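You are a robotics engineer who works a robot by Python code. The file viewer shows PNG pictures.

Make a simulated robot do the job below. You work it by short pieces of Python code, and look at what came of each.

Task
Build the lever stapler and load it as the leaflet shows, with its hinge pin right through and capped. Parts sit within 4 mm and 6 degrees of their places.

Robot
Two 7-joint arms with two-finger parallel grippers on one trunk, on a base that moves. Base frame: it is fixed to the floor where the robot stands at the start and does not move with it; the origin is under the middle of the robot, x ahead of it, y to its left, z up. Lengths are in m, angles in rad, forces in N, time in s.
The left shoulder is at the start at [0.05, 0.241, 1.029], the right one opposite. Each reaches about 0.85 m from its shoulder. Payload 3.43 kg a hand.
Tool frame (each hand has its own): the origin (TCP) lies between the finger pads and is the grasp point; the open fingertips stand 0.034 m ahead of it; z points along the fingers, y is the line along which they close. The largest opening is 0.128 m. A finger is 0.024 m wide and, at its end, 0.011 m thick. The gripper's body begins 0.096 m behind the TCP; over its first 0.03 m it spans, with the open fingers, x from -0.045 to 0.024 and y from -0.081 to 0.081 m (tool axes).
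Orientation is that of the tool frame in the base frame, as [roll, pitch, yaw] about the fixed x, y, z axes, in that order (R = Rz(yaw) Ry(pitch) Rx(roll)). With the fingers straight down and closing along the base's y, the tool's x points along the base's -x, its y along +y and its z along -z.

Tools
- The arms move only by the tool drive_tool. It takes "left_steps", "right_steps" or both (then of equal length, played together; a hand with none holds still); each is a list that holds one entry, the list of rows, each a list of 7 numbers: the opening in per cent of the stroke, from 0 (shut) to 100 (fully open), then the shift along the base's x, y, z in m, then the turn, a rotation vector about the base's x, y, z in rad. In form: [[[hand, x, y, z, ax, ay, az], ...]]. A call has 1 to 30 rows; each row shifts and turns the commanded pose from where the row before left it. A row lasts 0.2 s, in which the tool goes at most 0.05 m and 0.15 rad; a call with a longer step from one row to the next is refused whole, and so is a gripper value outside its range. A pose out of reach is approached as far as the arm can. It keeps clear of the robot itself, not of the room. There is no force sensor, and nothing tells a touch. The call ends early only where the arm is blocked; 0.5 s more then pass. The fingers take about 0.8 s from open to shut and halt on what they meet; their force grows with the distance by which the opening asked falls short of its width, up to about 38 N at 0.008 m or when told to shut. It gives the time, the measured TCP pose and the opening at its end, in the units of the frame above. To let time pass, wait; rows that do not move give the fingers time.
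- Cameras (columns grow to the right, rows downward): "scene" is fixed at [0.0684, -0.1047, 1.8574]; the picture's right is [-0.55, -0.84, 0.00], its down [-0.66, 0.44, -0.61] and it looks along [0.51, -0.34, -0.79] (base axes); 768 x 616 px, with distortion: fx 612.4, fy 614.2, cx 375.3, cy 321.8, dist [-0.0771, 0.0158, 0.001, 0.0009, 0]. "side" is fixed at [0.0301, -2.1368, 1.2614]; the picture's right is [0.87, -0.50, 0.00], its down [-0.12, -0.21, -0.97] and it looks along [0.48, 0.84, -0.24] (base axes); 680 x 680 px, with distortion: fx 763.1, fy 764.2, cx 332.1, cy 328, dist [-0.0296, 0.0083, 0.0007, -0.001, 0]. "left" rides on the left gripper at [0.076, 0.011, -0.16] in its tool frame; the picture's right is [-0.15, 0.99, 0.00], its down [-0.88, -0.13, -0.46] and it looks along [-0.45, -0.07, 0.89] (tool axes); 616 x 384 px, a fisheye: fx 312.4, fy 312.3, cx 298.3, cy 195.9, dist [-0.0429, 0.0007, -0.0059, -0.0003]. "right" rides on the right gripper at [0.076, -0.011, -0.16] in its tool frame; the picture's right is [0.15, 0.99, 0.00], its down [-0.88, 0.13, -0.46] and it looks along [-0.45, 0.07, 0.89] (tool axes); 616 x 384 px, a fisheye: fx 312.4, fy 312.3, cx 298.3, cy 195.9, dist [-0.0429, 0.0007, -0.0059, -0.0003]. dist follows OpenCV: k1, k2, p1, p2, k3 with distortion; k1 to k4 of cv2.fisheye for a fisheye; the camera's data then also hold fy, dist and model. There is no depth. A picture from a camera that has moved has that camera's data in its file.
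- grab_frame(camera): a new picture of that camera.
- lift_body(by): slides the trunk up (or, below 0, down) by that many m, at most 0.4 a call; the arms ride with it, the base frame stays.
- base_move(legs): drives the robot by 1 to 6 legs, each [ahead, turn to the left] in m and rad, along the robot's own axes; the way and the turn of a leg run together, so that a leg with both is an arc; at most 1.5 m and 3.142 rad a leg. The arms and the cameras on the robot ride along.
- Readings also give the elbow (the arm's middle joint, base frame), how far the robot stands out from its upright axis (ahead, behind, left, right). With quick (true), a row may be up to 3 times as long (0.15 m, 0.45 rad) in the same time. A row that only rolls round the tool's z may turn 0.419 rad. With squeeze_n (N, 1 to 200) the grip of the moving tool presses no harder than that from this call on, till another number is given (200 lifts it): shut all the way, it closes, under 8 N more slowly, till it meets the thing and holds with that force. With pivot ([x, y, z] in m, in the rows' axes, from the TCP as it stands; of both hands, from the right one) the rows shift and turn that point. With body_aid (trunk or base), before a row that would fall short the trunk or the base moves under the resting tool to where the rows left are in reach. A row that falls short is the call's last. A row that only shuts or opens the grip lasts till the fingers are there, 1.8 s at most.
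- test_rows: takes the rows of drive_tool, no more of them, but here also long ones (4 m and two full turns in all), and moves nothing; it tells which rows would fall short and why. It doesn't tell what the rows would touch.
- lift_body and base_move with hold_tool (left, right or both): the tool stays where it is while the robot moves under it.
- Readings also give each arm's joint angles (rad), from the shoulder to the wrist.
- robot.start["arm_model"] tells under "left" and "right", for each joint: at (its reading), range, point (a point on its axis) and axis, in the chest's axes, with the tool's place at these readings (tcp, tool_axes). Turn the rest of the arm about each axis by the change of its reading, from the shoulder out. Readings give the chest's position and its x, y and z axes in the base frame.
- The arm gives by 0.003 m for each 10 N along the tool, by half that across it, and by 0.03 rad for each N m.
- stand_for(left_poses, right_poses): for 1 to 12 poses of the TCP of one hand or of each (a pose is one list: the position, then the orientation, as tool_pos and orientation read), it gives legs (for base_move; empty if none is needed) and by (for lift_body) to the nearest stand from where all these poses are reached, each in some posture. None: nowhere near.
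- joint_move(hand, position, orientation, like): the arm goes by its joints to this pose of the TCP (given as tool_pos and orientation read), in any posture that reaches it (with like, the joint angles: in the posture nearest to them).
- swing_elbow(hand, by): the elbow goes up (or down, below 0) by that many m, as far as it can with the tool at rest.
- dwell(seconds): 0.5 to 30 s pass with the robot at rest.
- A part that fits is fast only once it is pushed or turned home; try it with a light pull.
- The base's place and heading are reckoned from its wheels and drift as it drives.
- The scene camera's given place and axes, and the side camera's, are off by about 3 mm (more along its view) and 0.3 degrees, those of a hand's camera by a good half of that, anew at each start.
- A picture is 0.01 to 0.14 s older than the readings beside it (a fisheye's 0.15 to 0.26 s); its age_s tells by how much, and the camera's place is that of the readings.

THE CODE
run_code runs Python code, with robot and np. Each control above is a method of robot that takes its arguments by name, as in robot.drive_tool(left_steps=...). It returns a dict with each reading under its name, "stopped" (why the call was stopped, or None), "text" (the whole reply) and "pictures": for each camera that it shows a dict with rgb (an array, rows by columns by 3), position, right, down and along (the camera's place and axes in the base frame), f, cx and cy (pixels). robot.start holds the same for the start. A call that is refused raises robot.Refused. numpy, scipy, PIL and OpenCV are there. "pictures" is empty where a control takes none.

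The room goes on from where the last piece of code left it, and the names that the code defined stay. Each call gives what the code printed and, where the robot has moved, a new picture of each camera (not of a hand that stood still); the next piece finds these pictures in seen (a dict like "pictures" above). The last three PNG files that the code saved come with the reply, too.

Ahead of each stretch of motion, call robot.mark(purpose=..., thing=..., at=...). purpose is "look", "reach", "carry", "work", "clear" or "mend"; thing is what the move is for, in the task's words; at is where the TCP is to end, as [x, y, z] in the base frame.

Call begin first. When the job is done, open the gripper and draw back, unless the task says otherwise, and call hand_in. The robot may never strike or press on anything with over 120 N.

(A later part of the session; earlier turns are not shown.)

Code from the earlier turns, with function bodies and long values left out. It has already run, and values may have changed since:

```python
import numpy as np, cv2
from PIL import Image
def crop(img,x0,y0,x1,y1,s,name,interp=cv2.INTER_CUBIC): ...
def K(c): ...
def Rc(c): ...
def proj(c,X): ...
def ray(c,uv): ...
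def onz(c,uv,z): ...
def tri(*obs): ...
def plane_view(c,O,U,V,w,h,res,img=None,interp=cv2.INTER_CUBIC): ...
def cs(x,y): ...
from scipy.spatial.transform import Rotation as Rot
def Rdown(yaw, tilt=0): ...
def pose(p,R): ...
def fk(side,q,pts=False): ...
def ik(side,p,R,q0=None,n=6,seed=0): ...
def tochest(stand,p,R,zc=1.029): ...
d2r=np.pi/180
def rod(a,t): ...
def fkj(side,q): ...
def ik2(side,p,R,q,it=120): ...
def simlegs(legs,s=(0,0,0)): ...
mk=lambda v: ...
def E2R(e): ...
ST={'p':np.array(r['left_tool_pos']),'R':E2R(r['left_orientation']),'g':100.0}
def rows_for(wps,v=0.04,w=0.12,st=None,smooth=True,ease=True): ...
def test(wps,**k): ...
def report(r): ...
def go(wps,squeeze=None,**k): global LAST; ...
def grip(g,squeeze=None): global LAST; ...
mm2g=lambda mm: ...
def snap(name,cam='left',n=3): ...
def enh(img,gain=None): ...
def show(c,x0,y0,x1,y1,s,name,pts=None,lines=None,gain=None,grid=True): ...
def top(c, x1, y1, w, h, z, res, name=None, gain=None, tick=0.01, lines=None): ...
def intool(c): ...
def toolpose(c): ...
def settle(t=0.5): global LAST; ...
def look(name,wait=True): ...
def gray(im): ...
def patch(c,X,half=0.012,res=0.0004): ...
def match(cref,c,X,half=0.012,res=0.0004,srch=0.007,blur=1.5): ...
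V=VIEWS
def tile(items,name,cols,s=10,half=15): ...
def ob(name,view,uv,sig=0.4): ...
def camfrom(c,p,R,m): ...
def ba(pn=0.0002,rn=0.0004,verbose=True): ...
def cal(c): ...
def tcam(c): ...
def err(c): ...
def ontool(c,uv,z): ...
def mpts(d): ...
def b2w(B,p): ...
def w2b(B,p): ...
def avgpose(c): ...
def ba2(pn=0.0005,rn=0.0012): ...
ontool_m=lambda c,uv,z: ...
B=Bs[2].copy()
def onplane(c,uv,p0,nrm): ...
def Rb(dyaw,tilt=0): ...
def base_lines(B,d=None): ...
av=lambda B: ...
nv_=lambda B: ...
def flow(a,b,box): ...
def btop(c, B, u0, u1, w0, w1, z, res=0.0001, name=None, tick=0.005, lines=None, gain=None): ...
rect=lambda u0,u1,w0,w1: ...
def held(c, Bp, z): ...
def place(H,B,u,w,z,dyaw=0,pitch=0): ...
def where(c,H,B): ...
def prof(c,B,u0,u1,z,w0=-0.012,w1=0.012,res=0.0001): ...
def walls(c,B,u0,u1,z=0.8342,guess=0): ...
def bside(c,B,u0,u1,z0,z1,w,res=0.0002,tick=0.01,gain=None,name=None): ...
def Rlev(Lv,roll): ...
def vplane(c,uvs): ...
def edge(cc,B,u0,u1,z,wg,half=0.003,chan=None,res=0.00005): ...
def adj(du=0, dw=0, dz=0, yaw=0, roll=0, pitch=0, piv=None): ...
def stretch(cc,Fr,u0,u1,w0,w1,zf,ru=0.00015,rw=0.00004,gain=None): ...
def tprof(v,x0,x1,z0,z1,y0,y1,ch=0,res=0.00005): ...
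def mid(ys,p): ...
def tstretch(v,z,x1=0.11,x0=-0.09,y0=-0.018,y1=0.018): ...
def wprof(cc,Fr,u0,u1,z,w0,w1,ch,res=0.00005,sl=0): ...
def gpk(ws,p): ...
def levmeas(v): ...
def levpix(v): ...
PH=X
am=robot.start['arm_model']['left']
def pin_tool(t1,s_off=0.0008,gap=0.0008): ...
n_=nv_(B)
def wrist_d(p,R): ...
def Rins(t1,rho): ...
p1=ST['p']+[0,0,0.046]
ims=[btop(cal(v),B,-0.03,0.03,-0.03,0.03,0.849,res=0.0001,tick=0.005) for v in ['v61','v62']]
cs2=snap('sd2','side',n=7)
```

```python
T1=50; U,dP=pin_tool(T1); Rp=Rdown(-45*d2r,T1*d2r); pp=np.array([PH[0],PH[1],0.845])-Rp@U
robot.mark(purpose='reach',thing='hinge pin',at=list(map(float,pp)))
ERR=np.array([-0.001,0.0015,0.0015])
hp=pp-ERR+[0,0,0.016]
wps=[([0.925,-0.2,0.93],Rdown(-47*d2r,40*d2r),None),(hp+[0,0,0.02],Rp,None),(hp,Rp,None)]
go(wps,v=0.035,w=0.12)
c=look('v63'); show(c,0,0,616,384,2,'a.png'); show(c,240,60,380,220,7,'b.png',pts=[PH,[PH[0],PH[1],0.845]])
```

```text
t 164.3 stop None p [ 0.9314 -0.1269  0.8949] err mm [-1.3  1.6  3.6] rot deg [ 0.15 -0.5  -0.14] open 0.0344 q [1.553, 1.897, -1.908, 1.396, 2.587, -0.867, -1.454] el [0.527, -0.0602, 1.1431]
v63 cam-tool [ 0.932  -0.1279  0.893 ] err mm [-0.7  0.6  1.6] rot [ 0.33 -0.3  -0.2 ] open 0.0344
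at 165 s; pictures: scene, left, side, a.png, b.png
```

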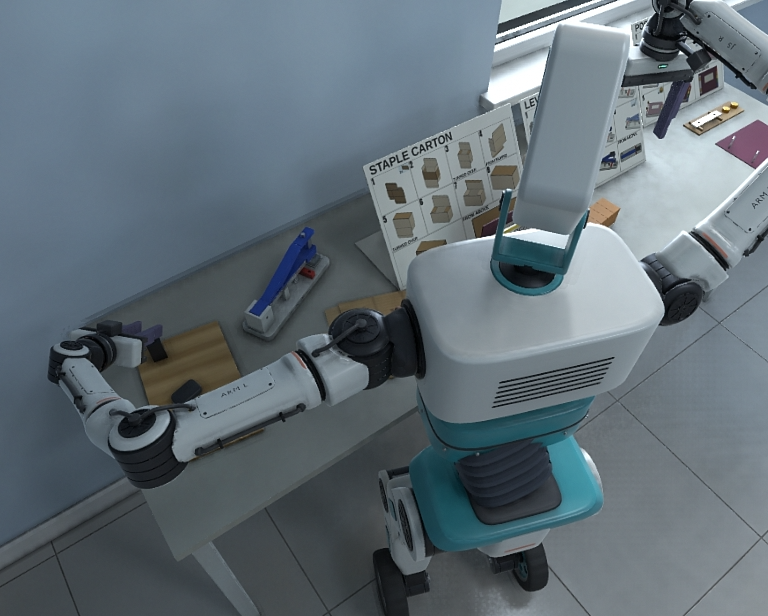

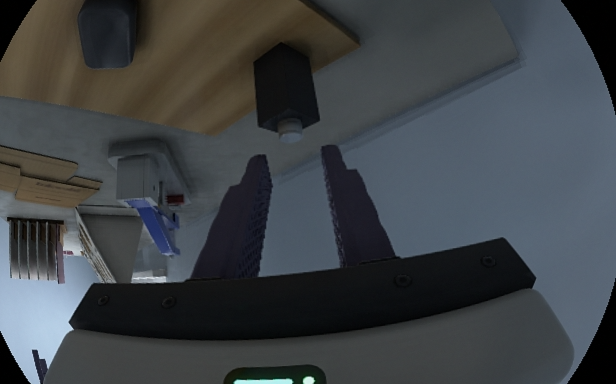

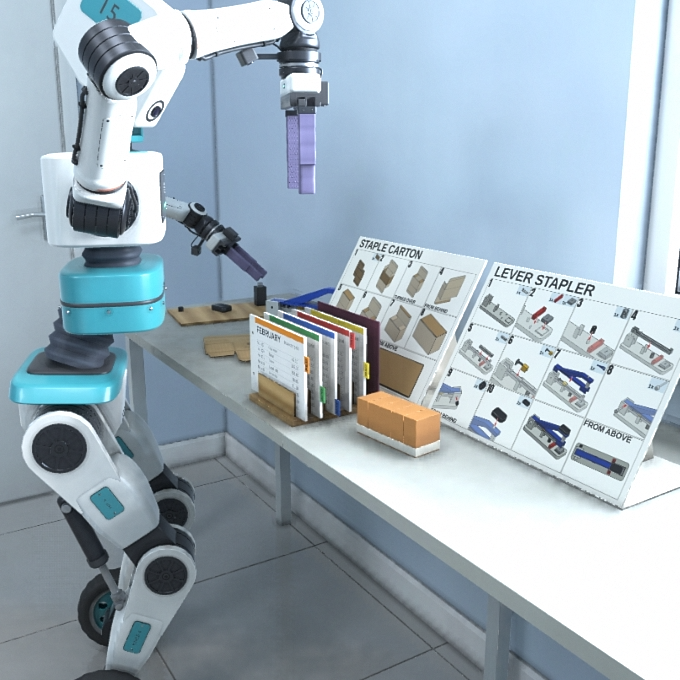

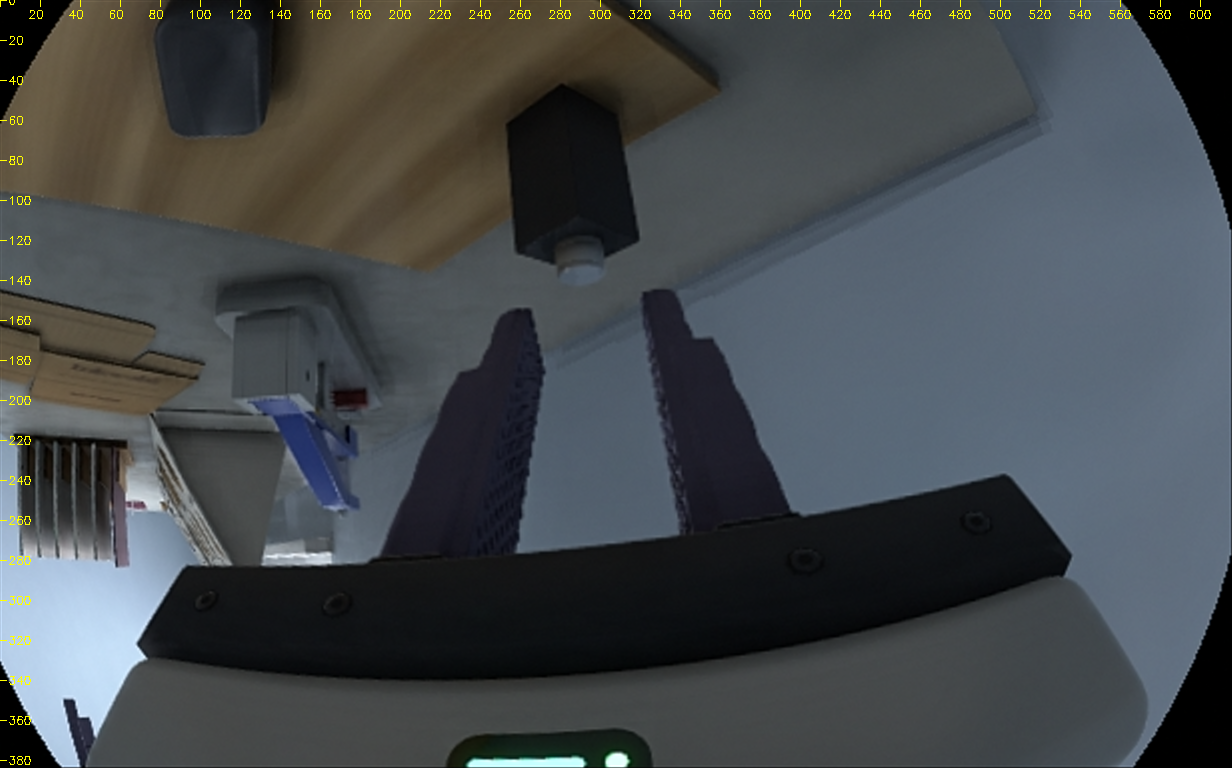

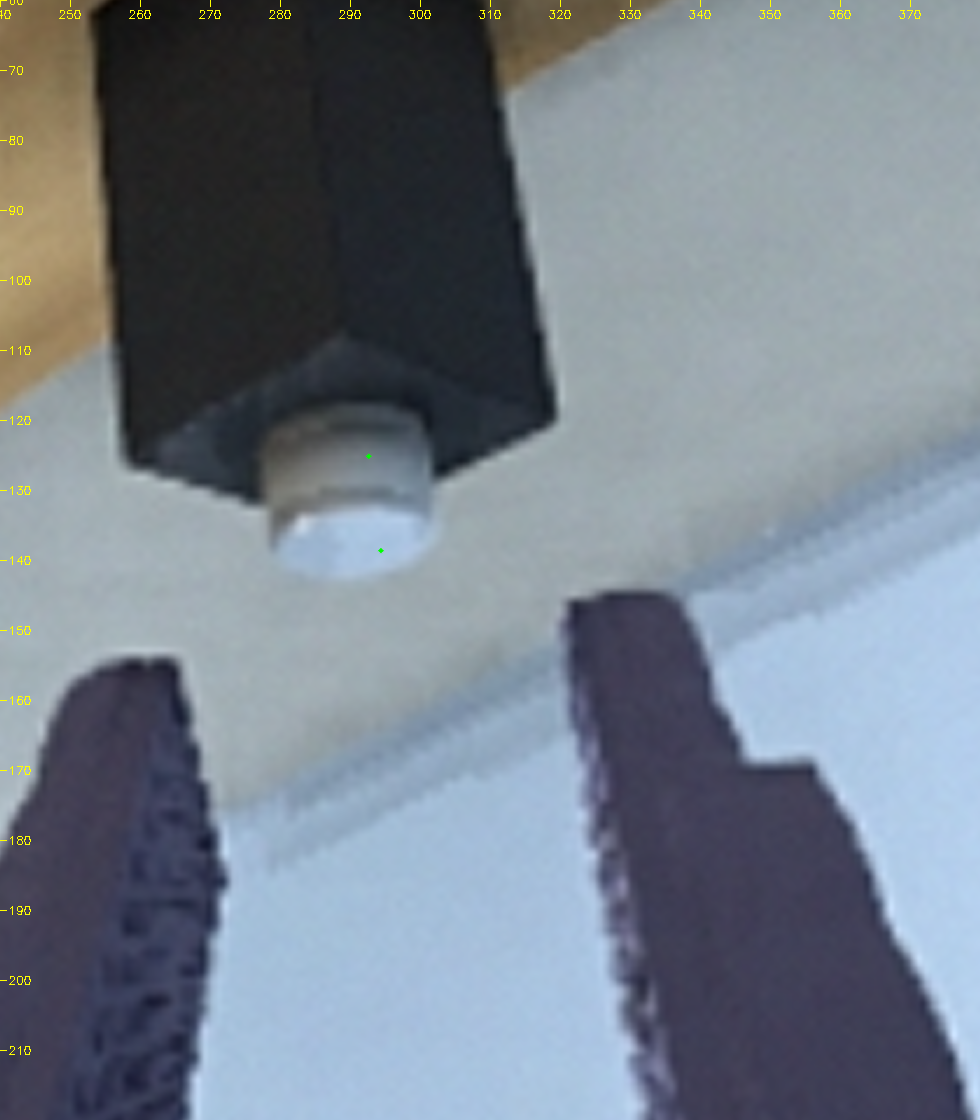

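```python
k=cal('v63'); print(proj(k,[PH,[PH[0],PH[1],0.845]]))
X,e=tri(*[(cal(v),uv) for v,uv in {'v17':(319.5,241.3),'v36':(399.3,171.3),'v37':(412.7,195.7),'v43':(410,212.8),'v44':(431.7,243.3),'v63':(290.6,137.5)}.items()]); print(X,e)
d_=PH-k['position']; az=np.arctan2(d_[1],d_[0]); Fr=np.array([PH[0],PH[1],az-np.pi/2]); print('az',az/d2r,'elev',np.arcsin(d_[2]/np.linalg.norm(d_))/d2r,np.linalg.norm(d_))
bside(k,Fr,-0.035,0.035,0.77,0.875,0,res=0.0001,gain=3.0,tick=0.005,name='a.png')
cs3=snap('sd3','side',n=7); show(cs3,235,255,295,315,16,'b.png')
sc=snap('sc2','scene',n=7); show(sc,120,305,190,370,14,'c.png')
Ri=Rins(T1,15); pi0=b2w(B,[0,-0.085,0.8333])-Ri@U; pi1=b2w(B,[0,-0.0214,0.8333])-Ri@U
wps=[(pp,Rp,None),(pp+[0,0,0.075],Rp,None),(pi0+[0,0,0.045]+0.02*n_,Ri,None),(pi0,Ri,None),(pi1,Ri,None)]
rows,_=rows_for(wps,v=0.045,w=0.14); print(len(rows),robot.test_rows(left_steps=[rows[:30]])['text'])
```

```text
[[291.3866 138.5247]
 [289.6546 124.9064]]
[ 0.944  -0.1394  0.8548] [array([ 0.8, -0.4]), array([-1. , -0.4]), array([-1.2,  0.1]), array([-1.2,  1.6]), array([-0.3, -0.2]), array([0.7, 0.7])]
az -48.76095895657477 elev -23.766379630529823 0.20316920528457433
23 every row is in reach
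at 165 s; pictures: scene, side, a.png, b.png, c.png
```

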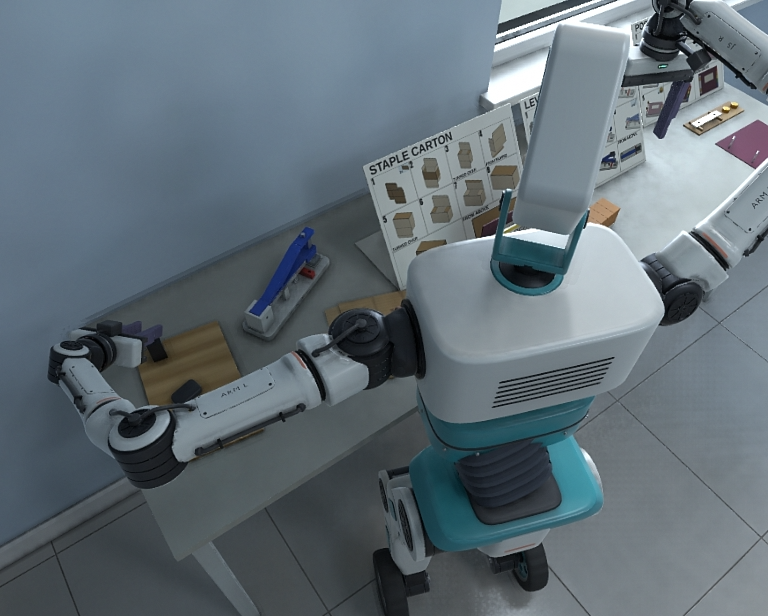

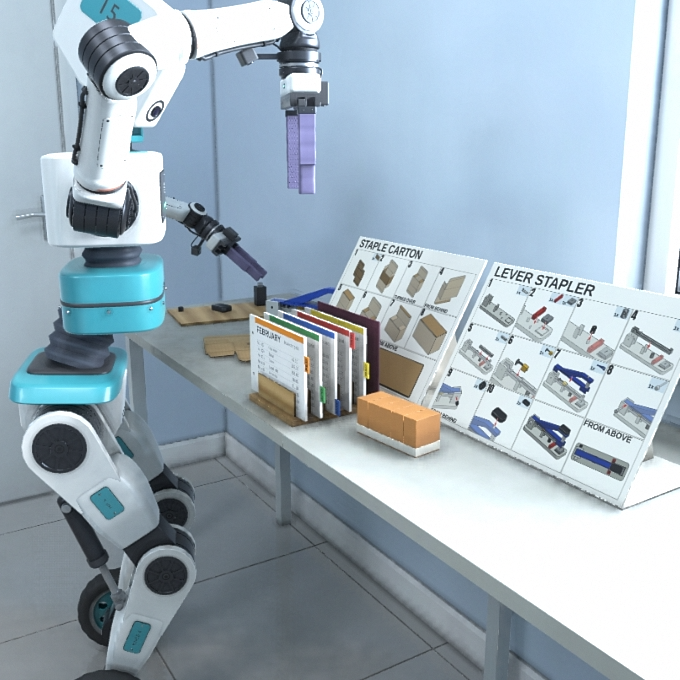

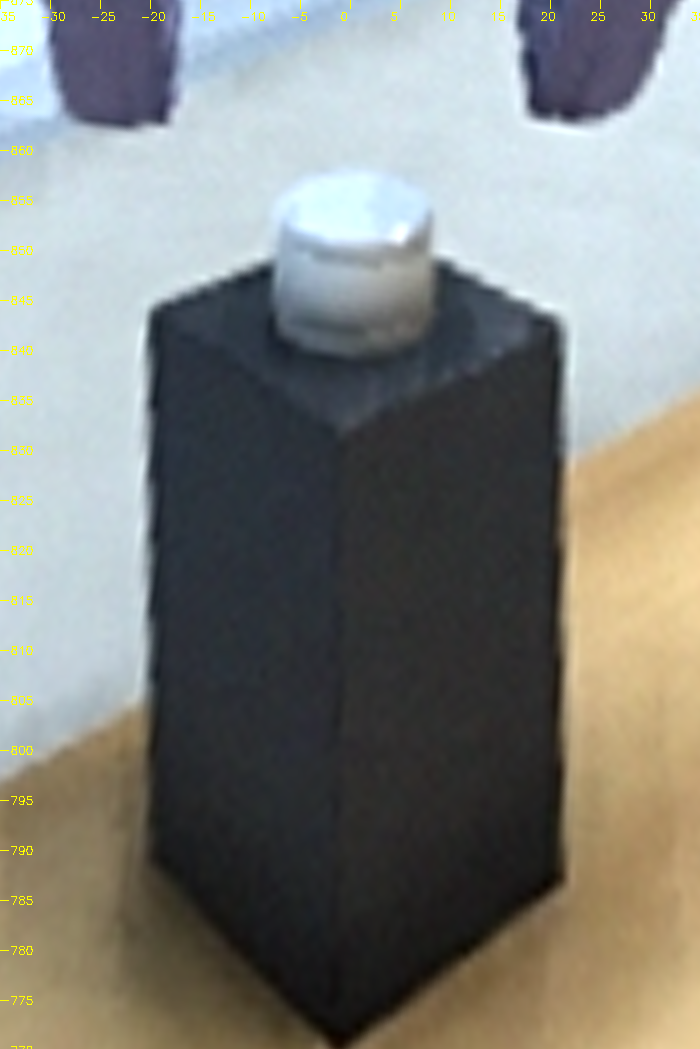

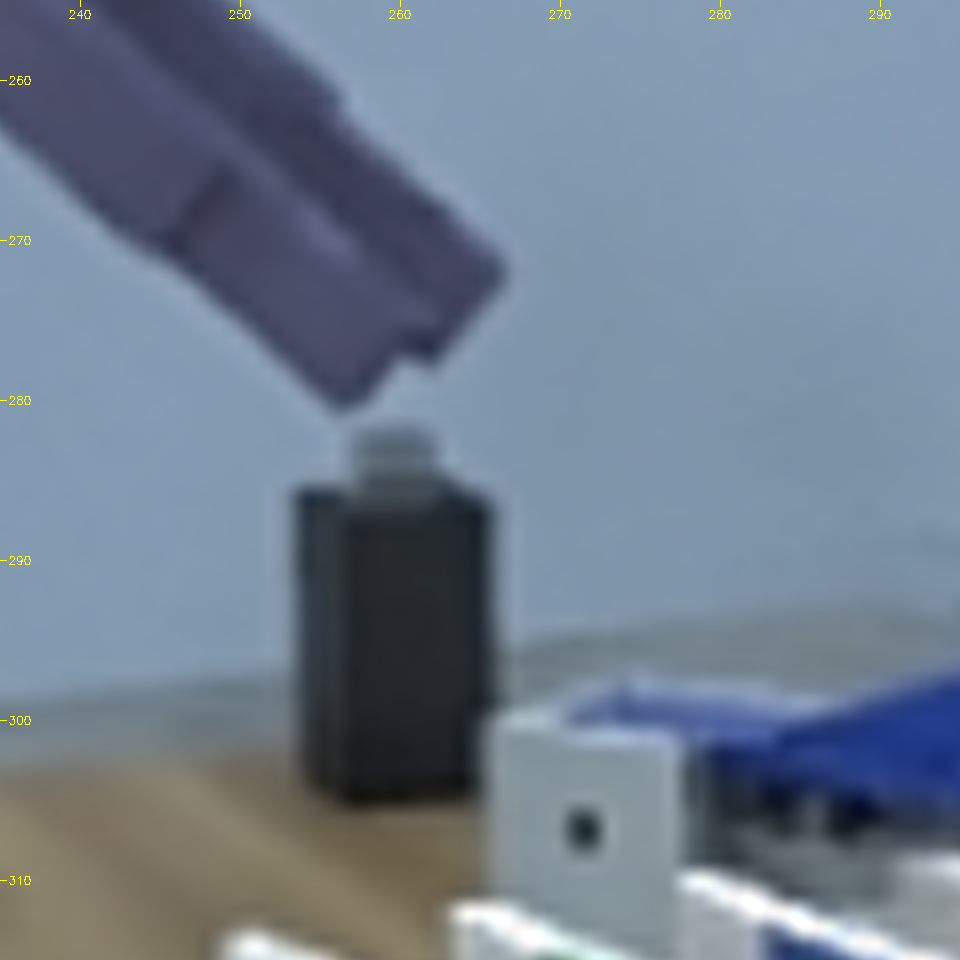

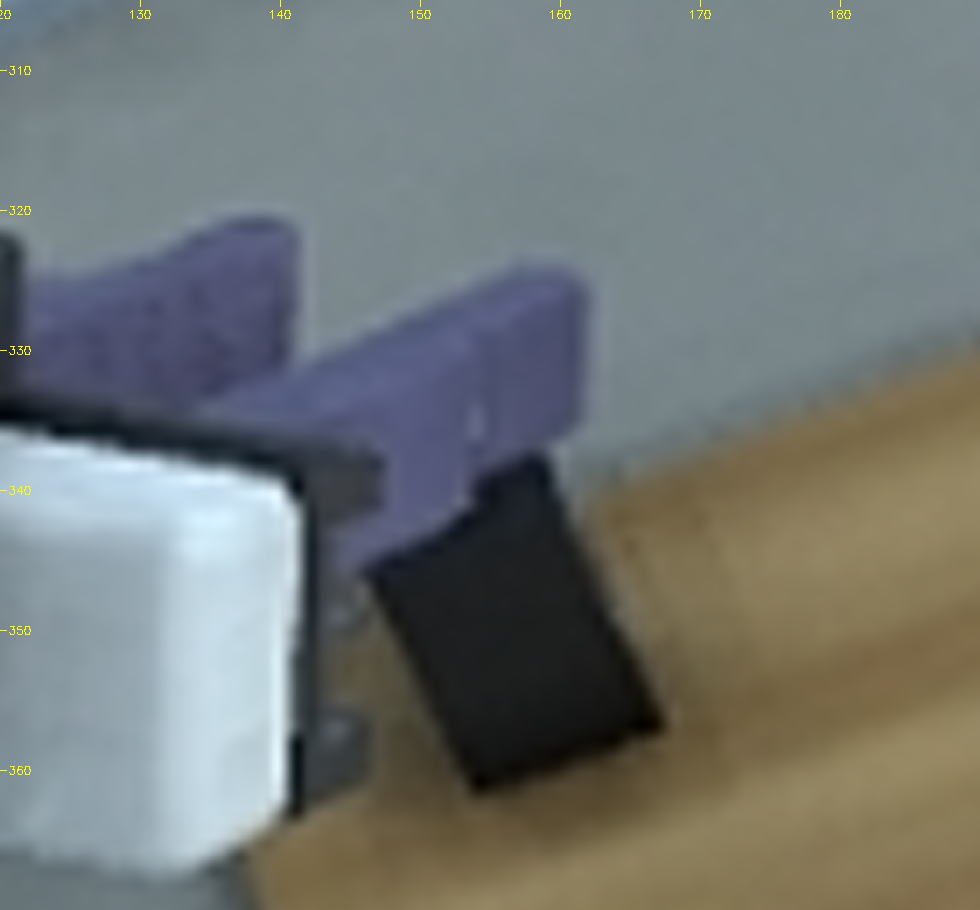

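```python
h_=np.array([np.cos(az),np.sin(az),0])
Rfix=Rot.from_rotvec(np.array([-0.24,0.4,0.17])*d2r).as_matrix()
r_=ST['R']@U
p=ST['p']+r_-Rfix@r_+0.0008*h_+0.0004*av(Fr)+[0,0,-0.0178]
go([(p,Rfix@ST['R'],mm2g(25))],v=0.006)
c=look('v64'); k=cal('v64')
bside(k,Fr,-0.035,0.035,0.82,0.875,0,res=0.00007,gain=3.0,tick=0.005,name='a.png')
cs3=snap('sd4','side',n=7); show(cs3,235,255,295,315,16,'b.png')
```

```text
t 165.9 stop None p [ 0.9312 -0.1268  0.8755] err mm [-1.9  2.5  1.9] rot deg [ 0.06 -0.49 -0.48] open 0.0255 q [1.576, 1.871, -1.984, 1.367, 2.641, -0.848, -1.511] el [0.5325, -0.0644, 1.1436]
v64 cam-tool [ 0.9321 -0.1289  0.8767] err mm [-1.   0.3  3.1] rot [ 0.05 -0.46 -0.29] open 0.0255
at 166 s; pictures: scene, left, side, a.png, b.png
```

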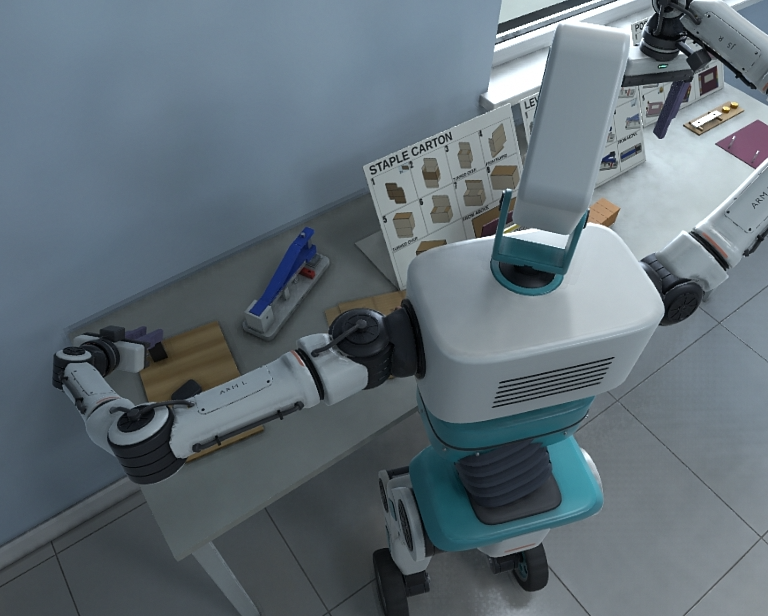

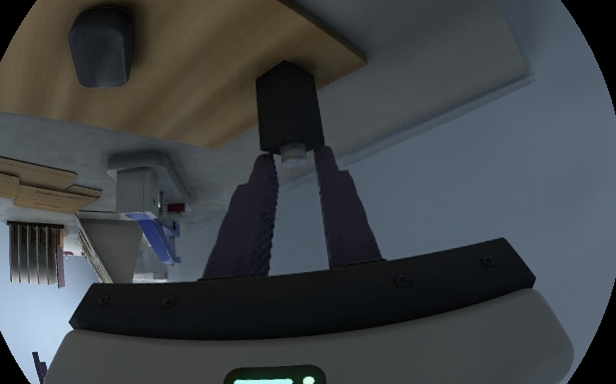

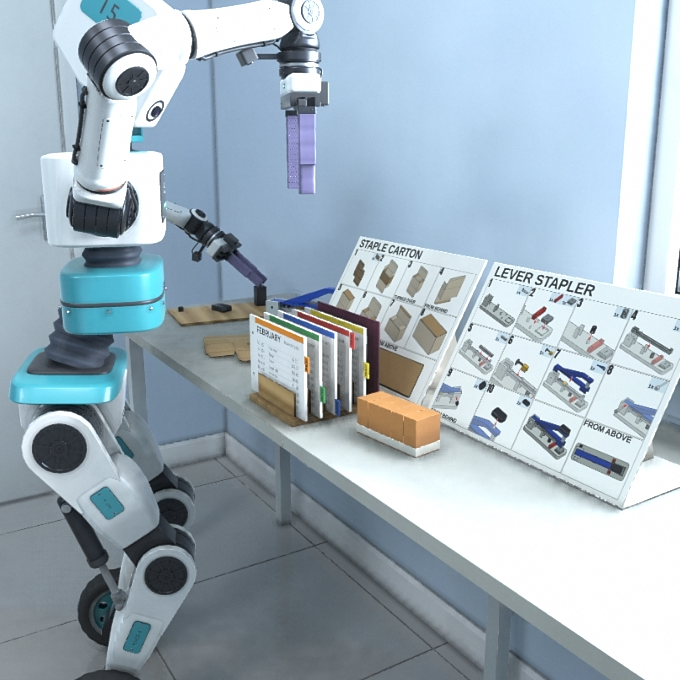

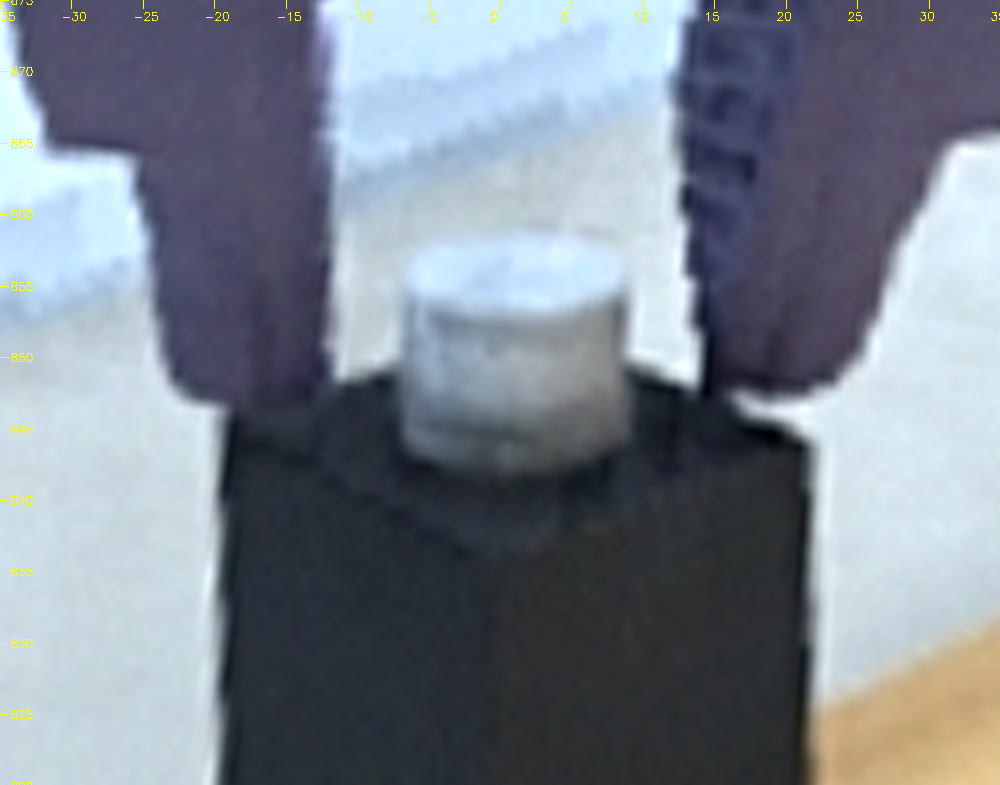

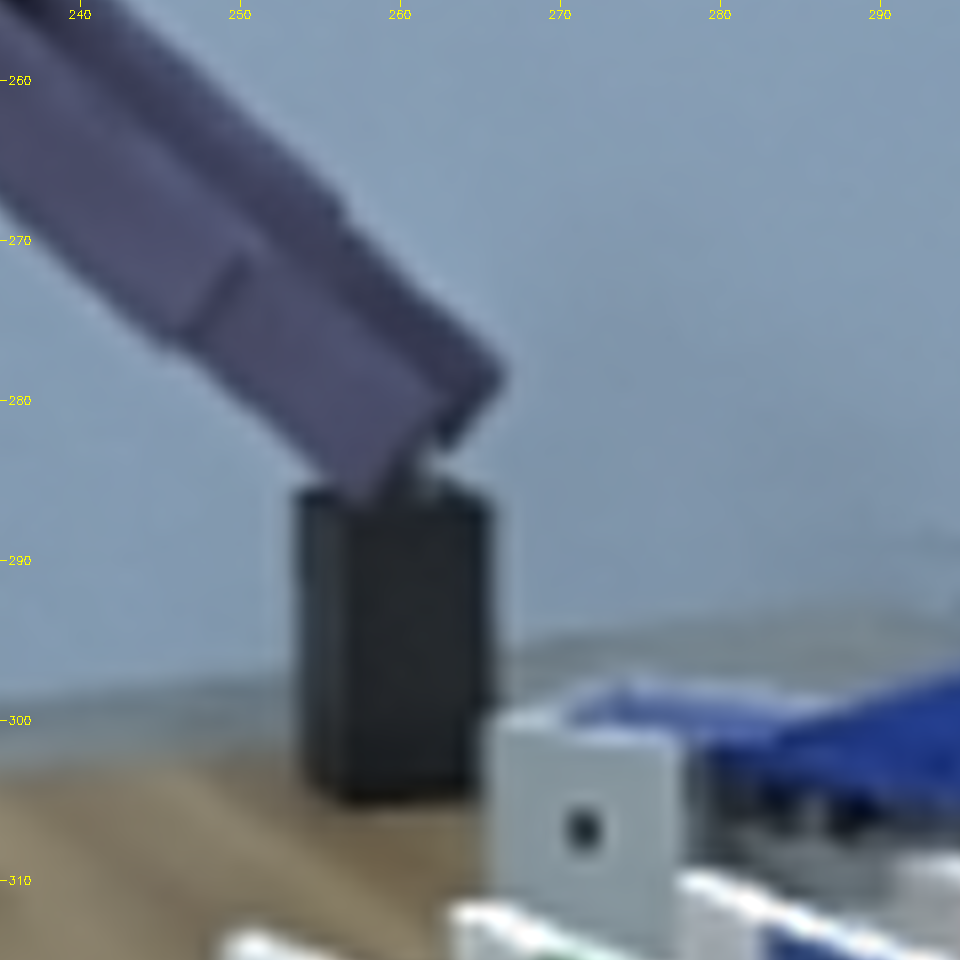

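```python
grip(0)
c=look('v65'); k=cal('v65')
bside(k,Fr,-0.035,0.035,0.82,0.875,0,res=0.00007,gain=3.0,tick=0.005,name='a.png')
cs3=snap('sd5','side',n=7); show(cs3,235,255,295,315,16,'b.png')
print(flow('v64','v65',(250,55,330,130)),flow('v64','v65',(60,0,150,100)))
```

```text
t 167.2 stop None p [ 0.931  -0.127   0.8755] err mm [-2.1  2.3  1.9] rot deg [ 0.04 -0.47  0.05] open 0.0146 q [1.571, 1.876, -1.981, 1.377, 2.637, -0.836, -1.501] el [0.5324, -0.0619, 1.143]
v65 cam-tool [ 0.9317 -0.1284  0.8766] err mm [-1.4  0.9  3. ] rot [ 0.05 -0.44  0.15] open 0.0146
(array([0.12, 0.05], dtype=float32), 0.998) (array([ 0.42, -1.17], dtype=float32), 0.989)
at 168 s; pictures: scene, left, side, a.png, b.png
```

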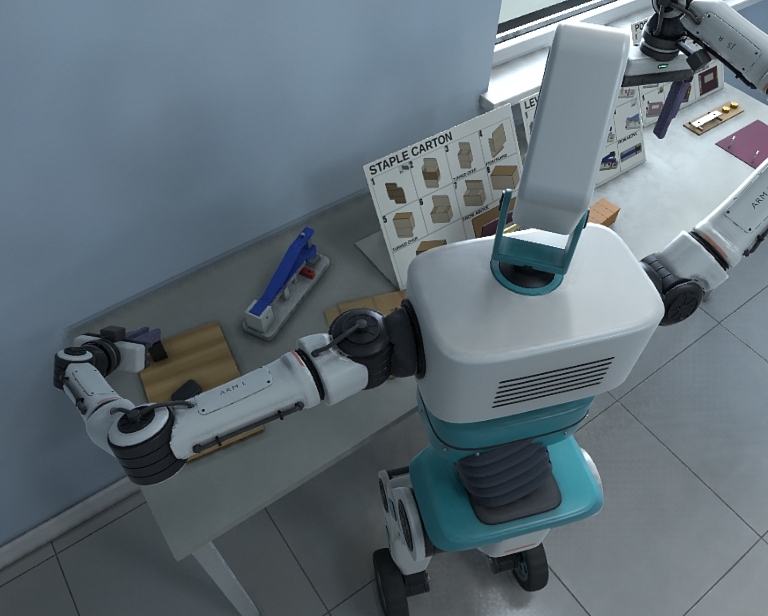

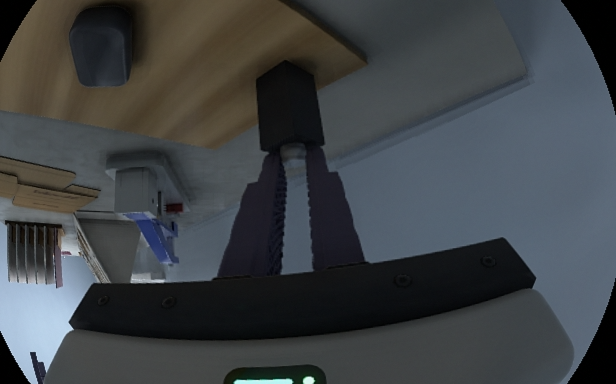

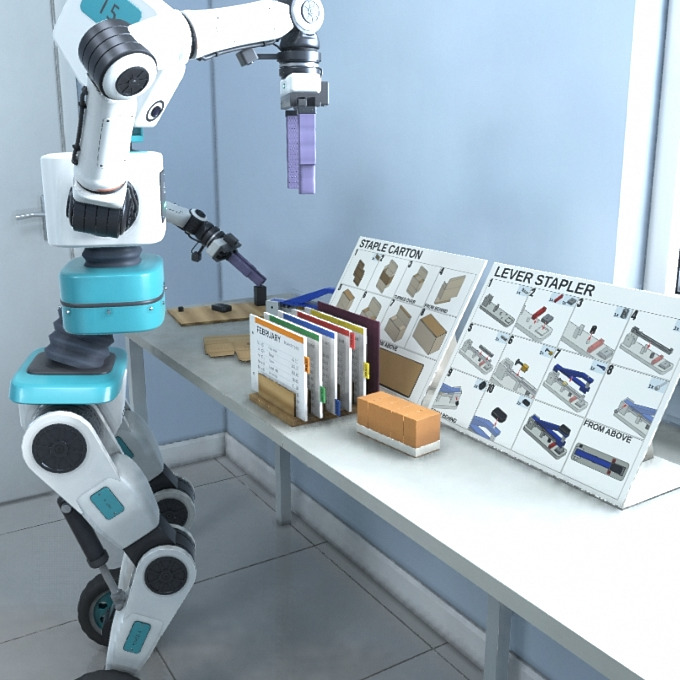

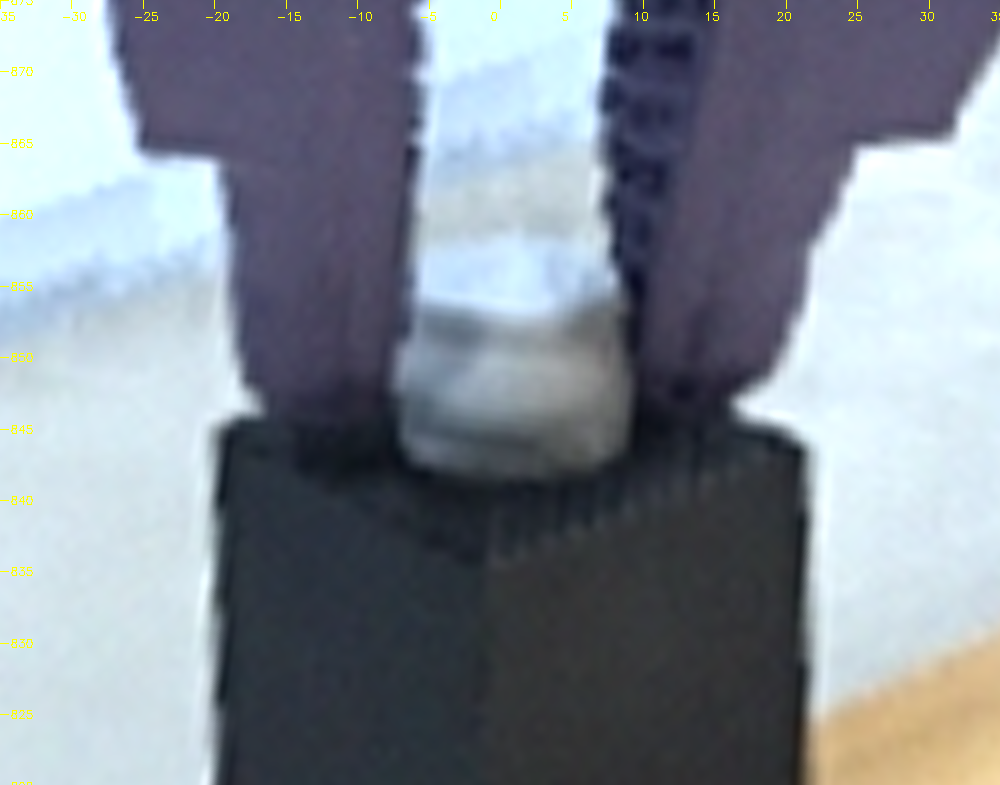

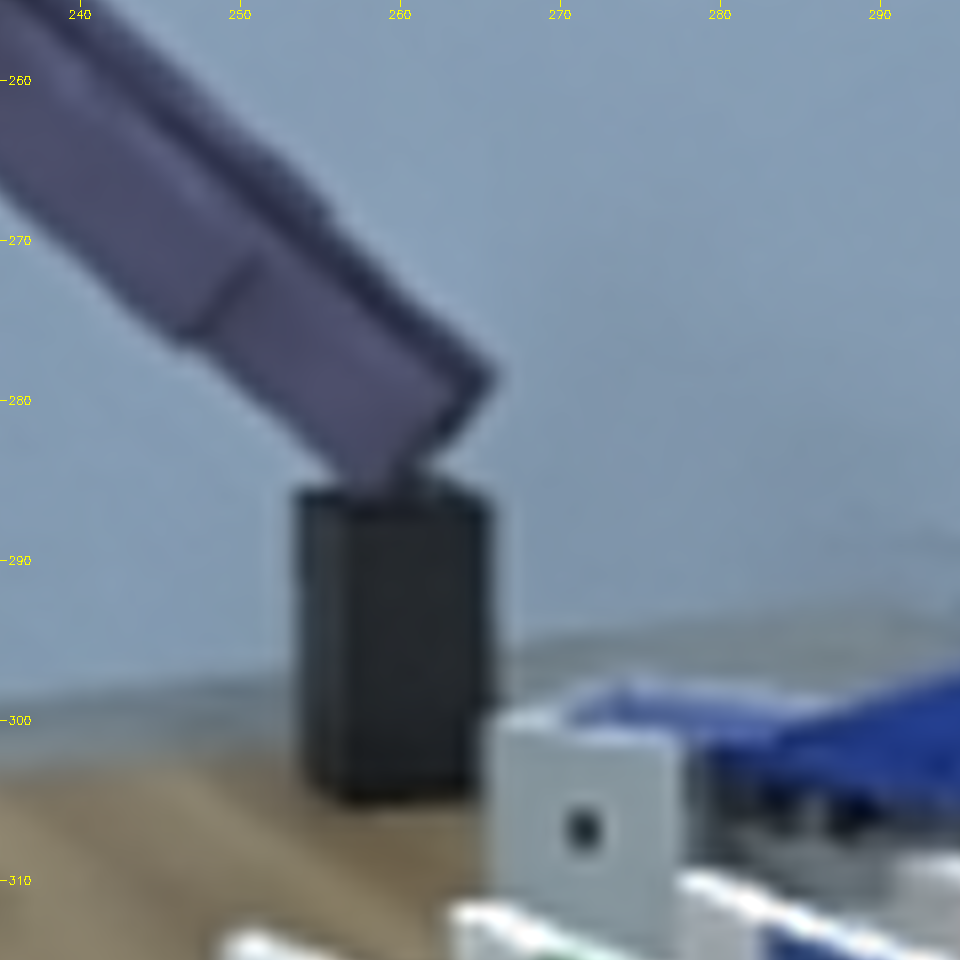

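```python
robot.mark(purpose='carry',thing='hinge pin',at=list(map(float,pi1)))
go([(ST['p']+[0,0,0.068],None,None)],v=0.012)
c=look('v66'); k=cal('v66')
bside(k,Fr,-0.035,0.035,0.83,0.935,0,res=0.0001,gain=3.0,tick=0.005,name='a.png')
cs3=snap('sd6','side',n=7); show(cs3,235,245,295,305,16,'b.png')
sc=snap('sc3','scene',n=7); show(sc,110,290,190,370,12,'c.png')
```

```text
t 169.4 stop None p [ 0.9324 -0.1266  0.9428] err mm [-0.7  2.7  1.2] rot deg [ 0.04 -0.47  0.05] open 0.0146 q [1.499, 1.937, -1.712, 1.442, 2.477, -0.948, -1.29] el [0.5154, -0.0596, 1.1562]
v66 cam-tool [ 0.9322 -0.1257  0.9429] err mm [-0.9  3.5  1.3] rot [ 0.05 -0.4   0.18] open 0.0146
at 170 s; pictures: scene, left, side, a.png, b.png, c.png
```

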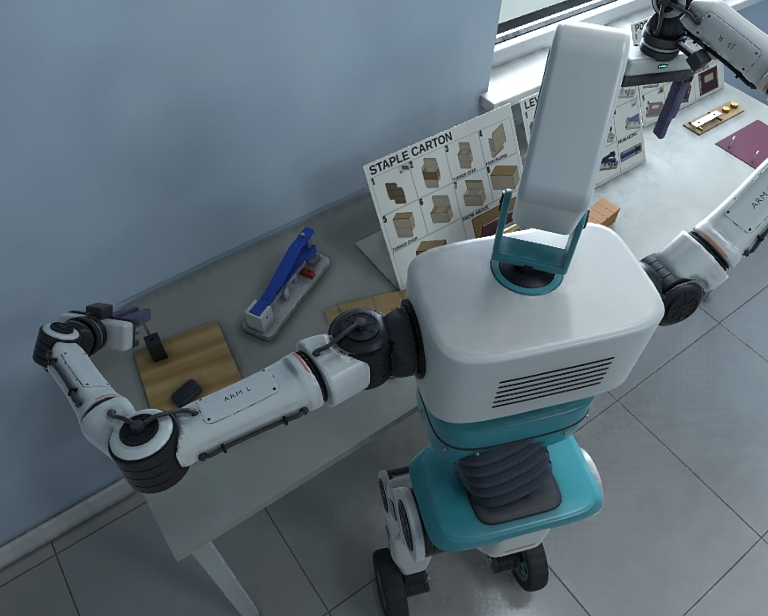

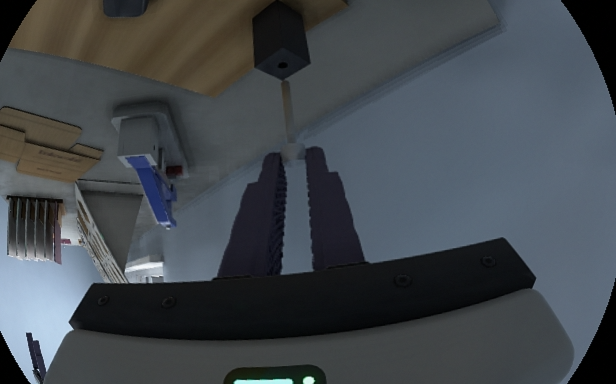

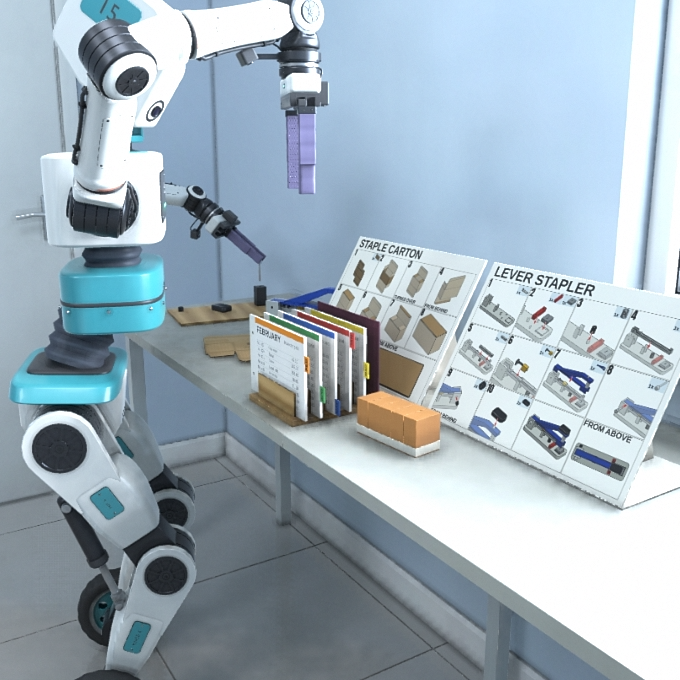

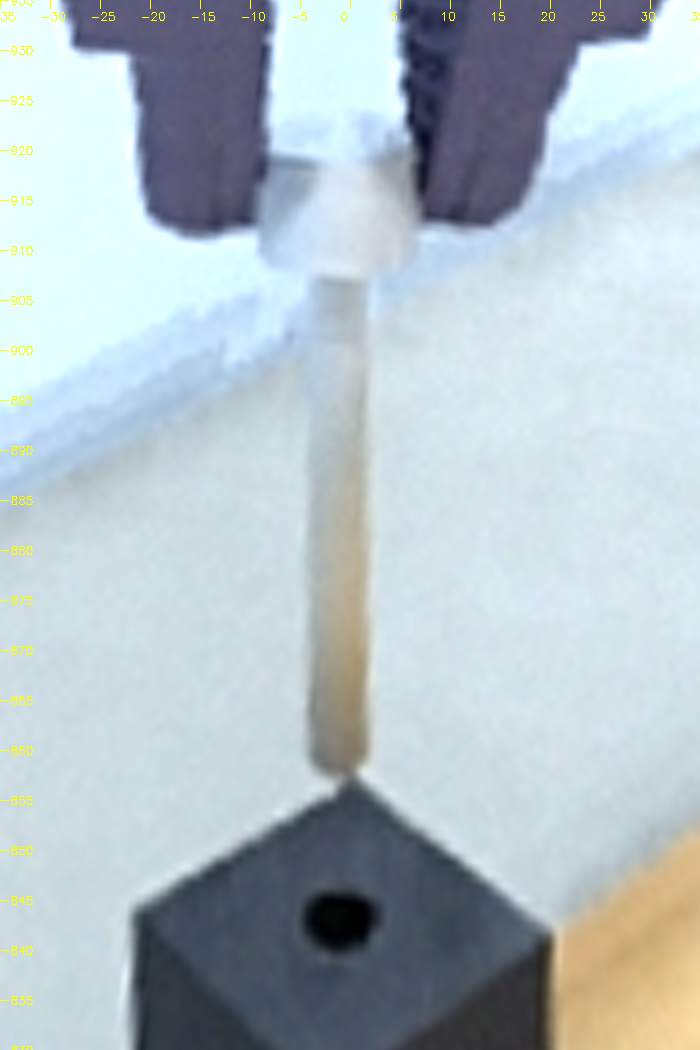

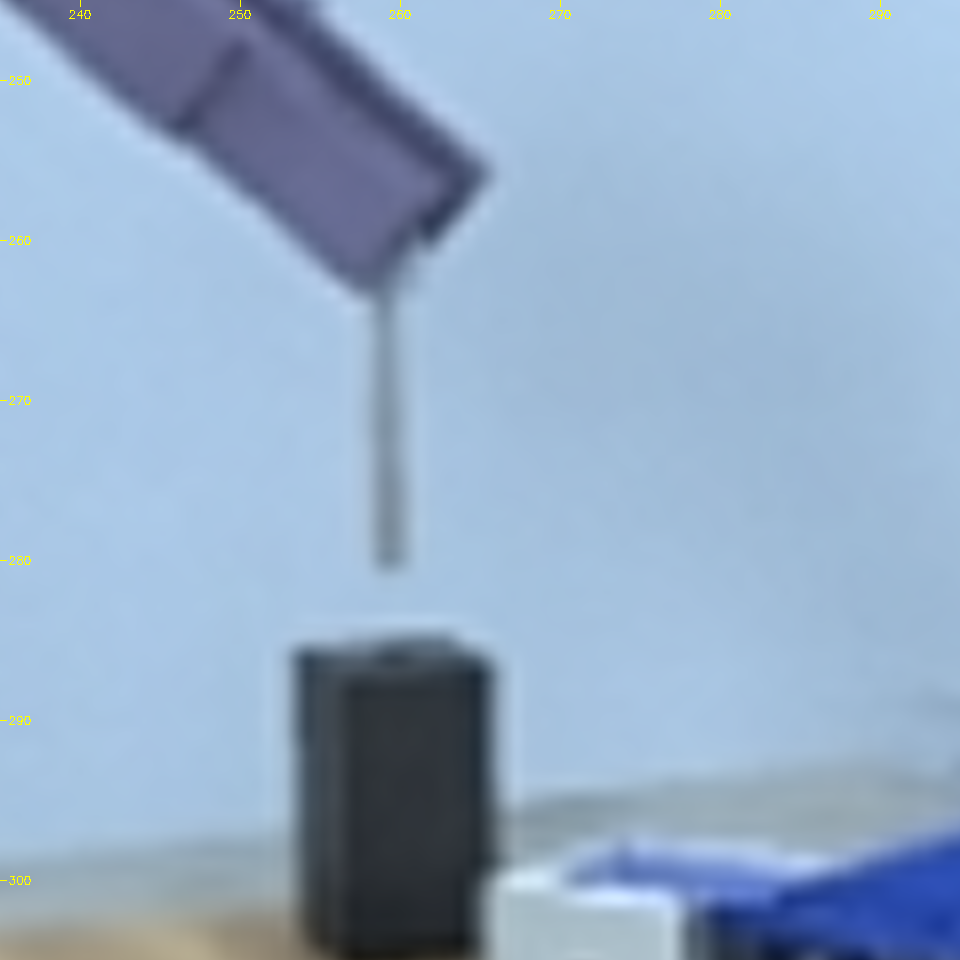

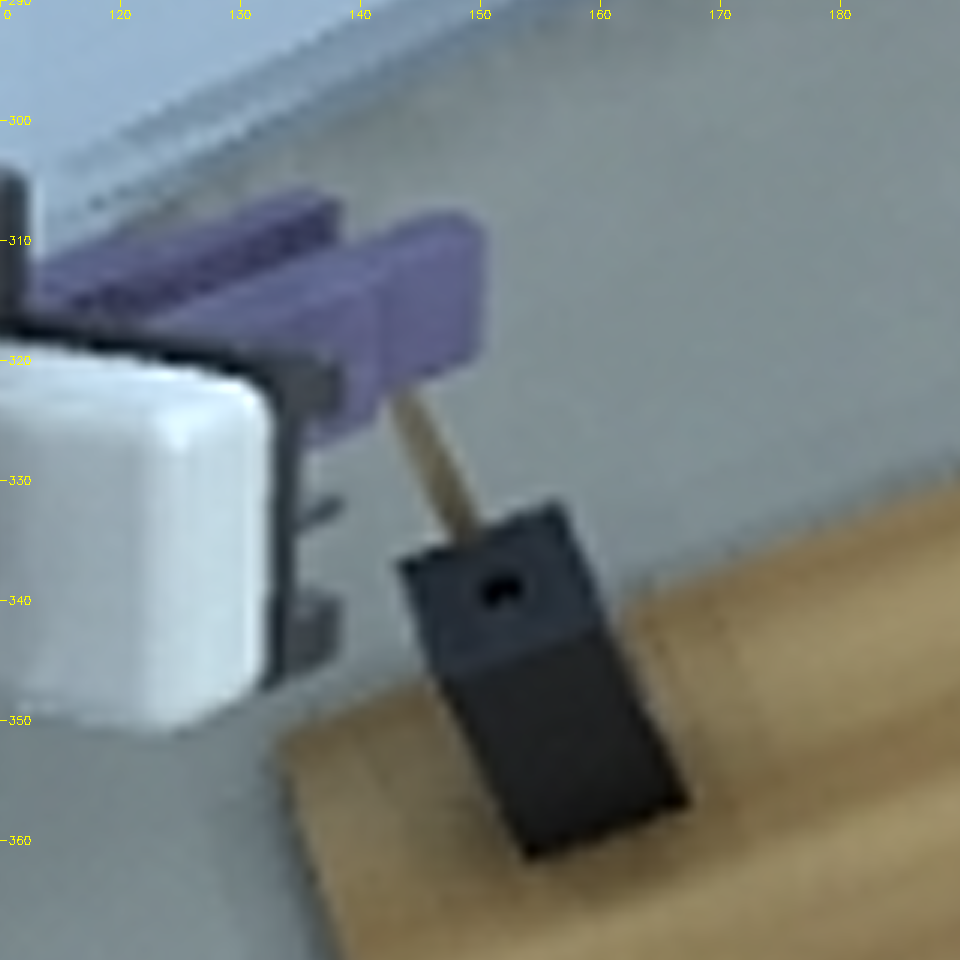

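```python
c=V['v66']; k=cal('v66')
def fromside(k,Fr,u,z,dw=0):
    X=b2w(Fr,[u,0,z]); return onplane(k,proj(k,X),b2w(Fr,[0,dw,z]),nv_(Fr))
print('nv',nv_(Fr),h_)
for dw in [0,-0.001,-0.002]:
    ho=fromside(k,Fr,-0.001,0.843,dw); tip=fromside(k,Fr,-0.0012,0.8593,dw); und=fromside(k,Fr,-0.0011,0.9103,dw)
    T=[c['cR'].T@(x-c['cp']) for x in (tip,und)]
    dd=T[0]-T[1]; print(dw,'hole z',round(ho[2],4),'tip',T[0],'under',T[1],'len',round(np.linalg.norm(dd),4),dd/np.linalg.norm(dd))
print(U,dP)
for v in ['v64','v65']:
    c_=V[v]; print(v,[c_['cR'].T@(np.array([PH[0],PH[1],0.8445])-c_['cp']),c_['tR'].T@(np.array([PH[0],PH[1],0.8445])-c_['tp'])], c_['cR'].T@fromside(cal(v),Fr,0.0012,0.8447)-c_['cR'].T@c_['cp'])
show(V['v66'],260,55,320,175,9,'a.png',gain=2.2)
```

```text
nv [ 0.6592 -0.752   0.    ] [ 0.6592 -0.752   0.    ]
0 hole z 0.843 tip [ 0.0525 -0.      0.0675] under [ 0.0134 -0.0002  0.0348] len 0.051 [0.7674 0.0043 0.6411]
-0.001 hole z 0.8438 tip [0.0526 0.0001 0.0663] under [ 0.0137 -0.0002  0.0337] len 0.0507 [0.7674 0.0043 0.6411]
-0.002 hole z 0.8445 tip [0.0528 0.0001 0.0651] under [ 0.014  -0.0001  0.0327] len 0.0505 [0.7674 0.0043 0.6411]
[0.0131 0.     0.0339] [0.766  0.     0.6428]
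v64 [array([0.0146, 0.0012, 0.0328]), array([0.0124, 0.0003, 0.0337])] [ 0.0145 -0.      0.0326]
v65 [array([0.014 , 0.0009, 0.0332]), array([0.0123, 0.0005, 0.0337])] [ 0.0139 -0.0003  0.033 ]
at 170 s; pictures: a.png
```

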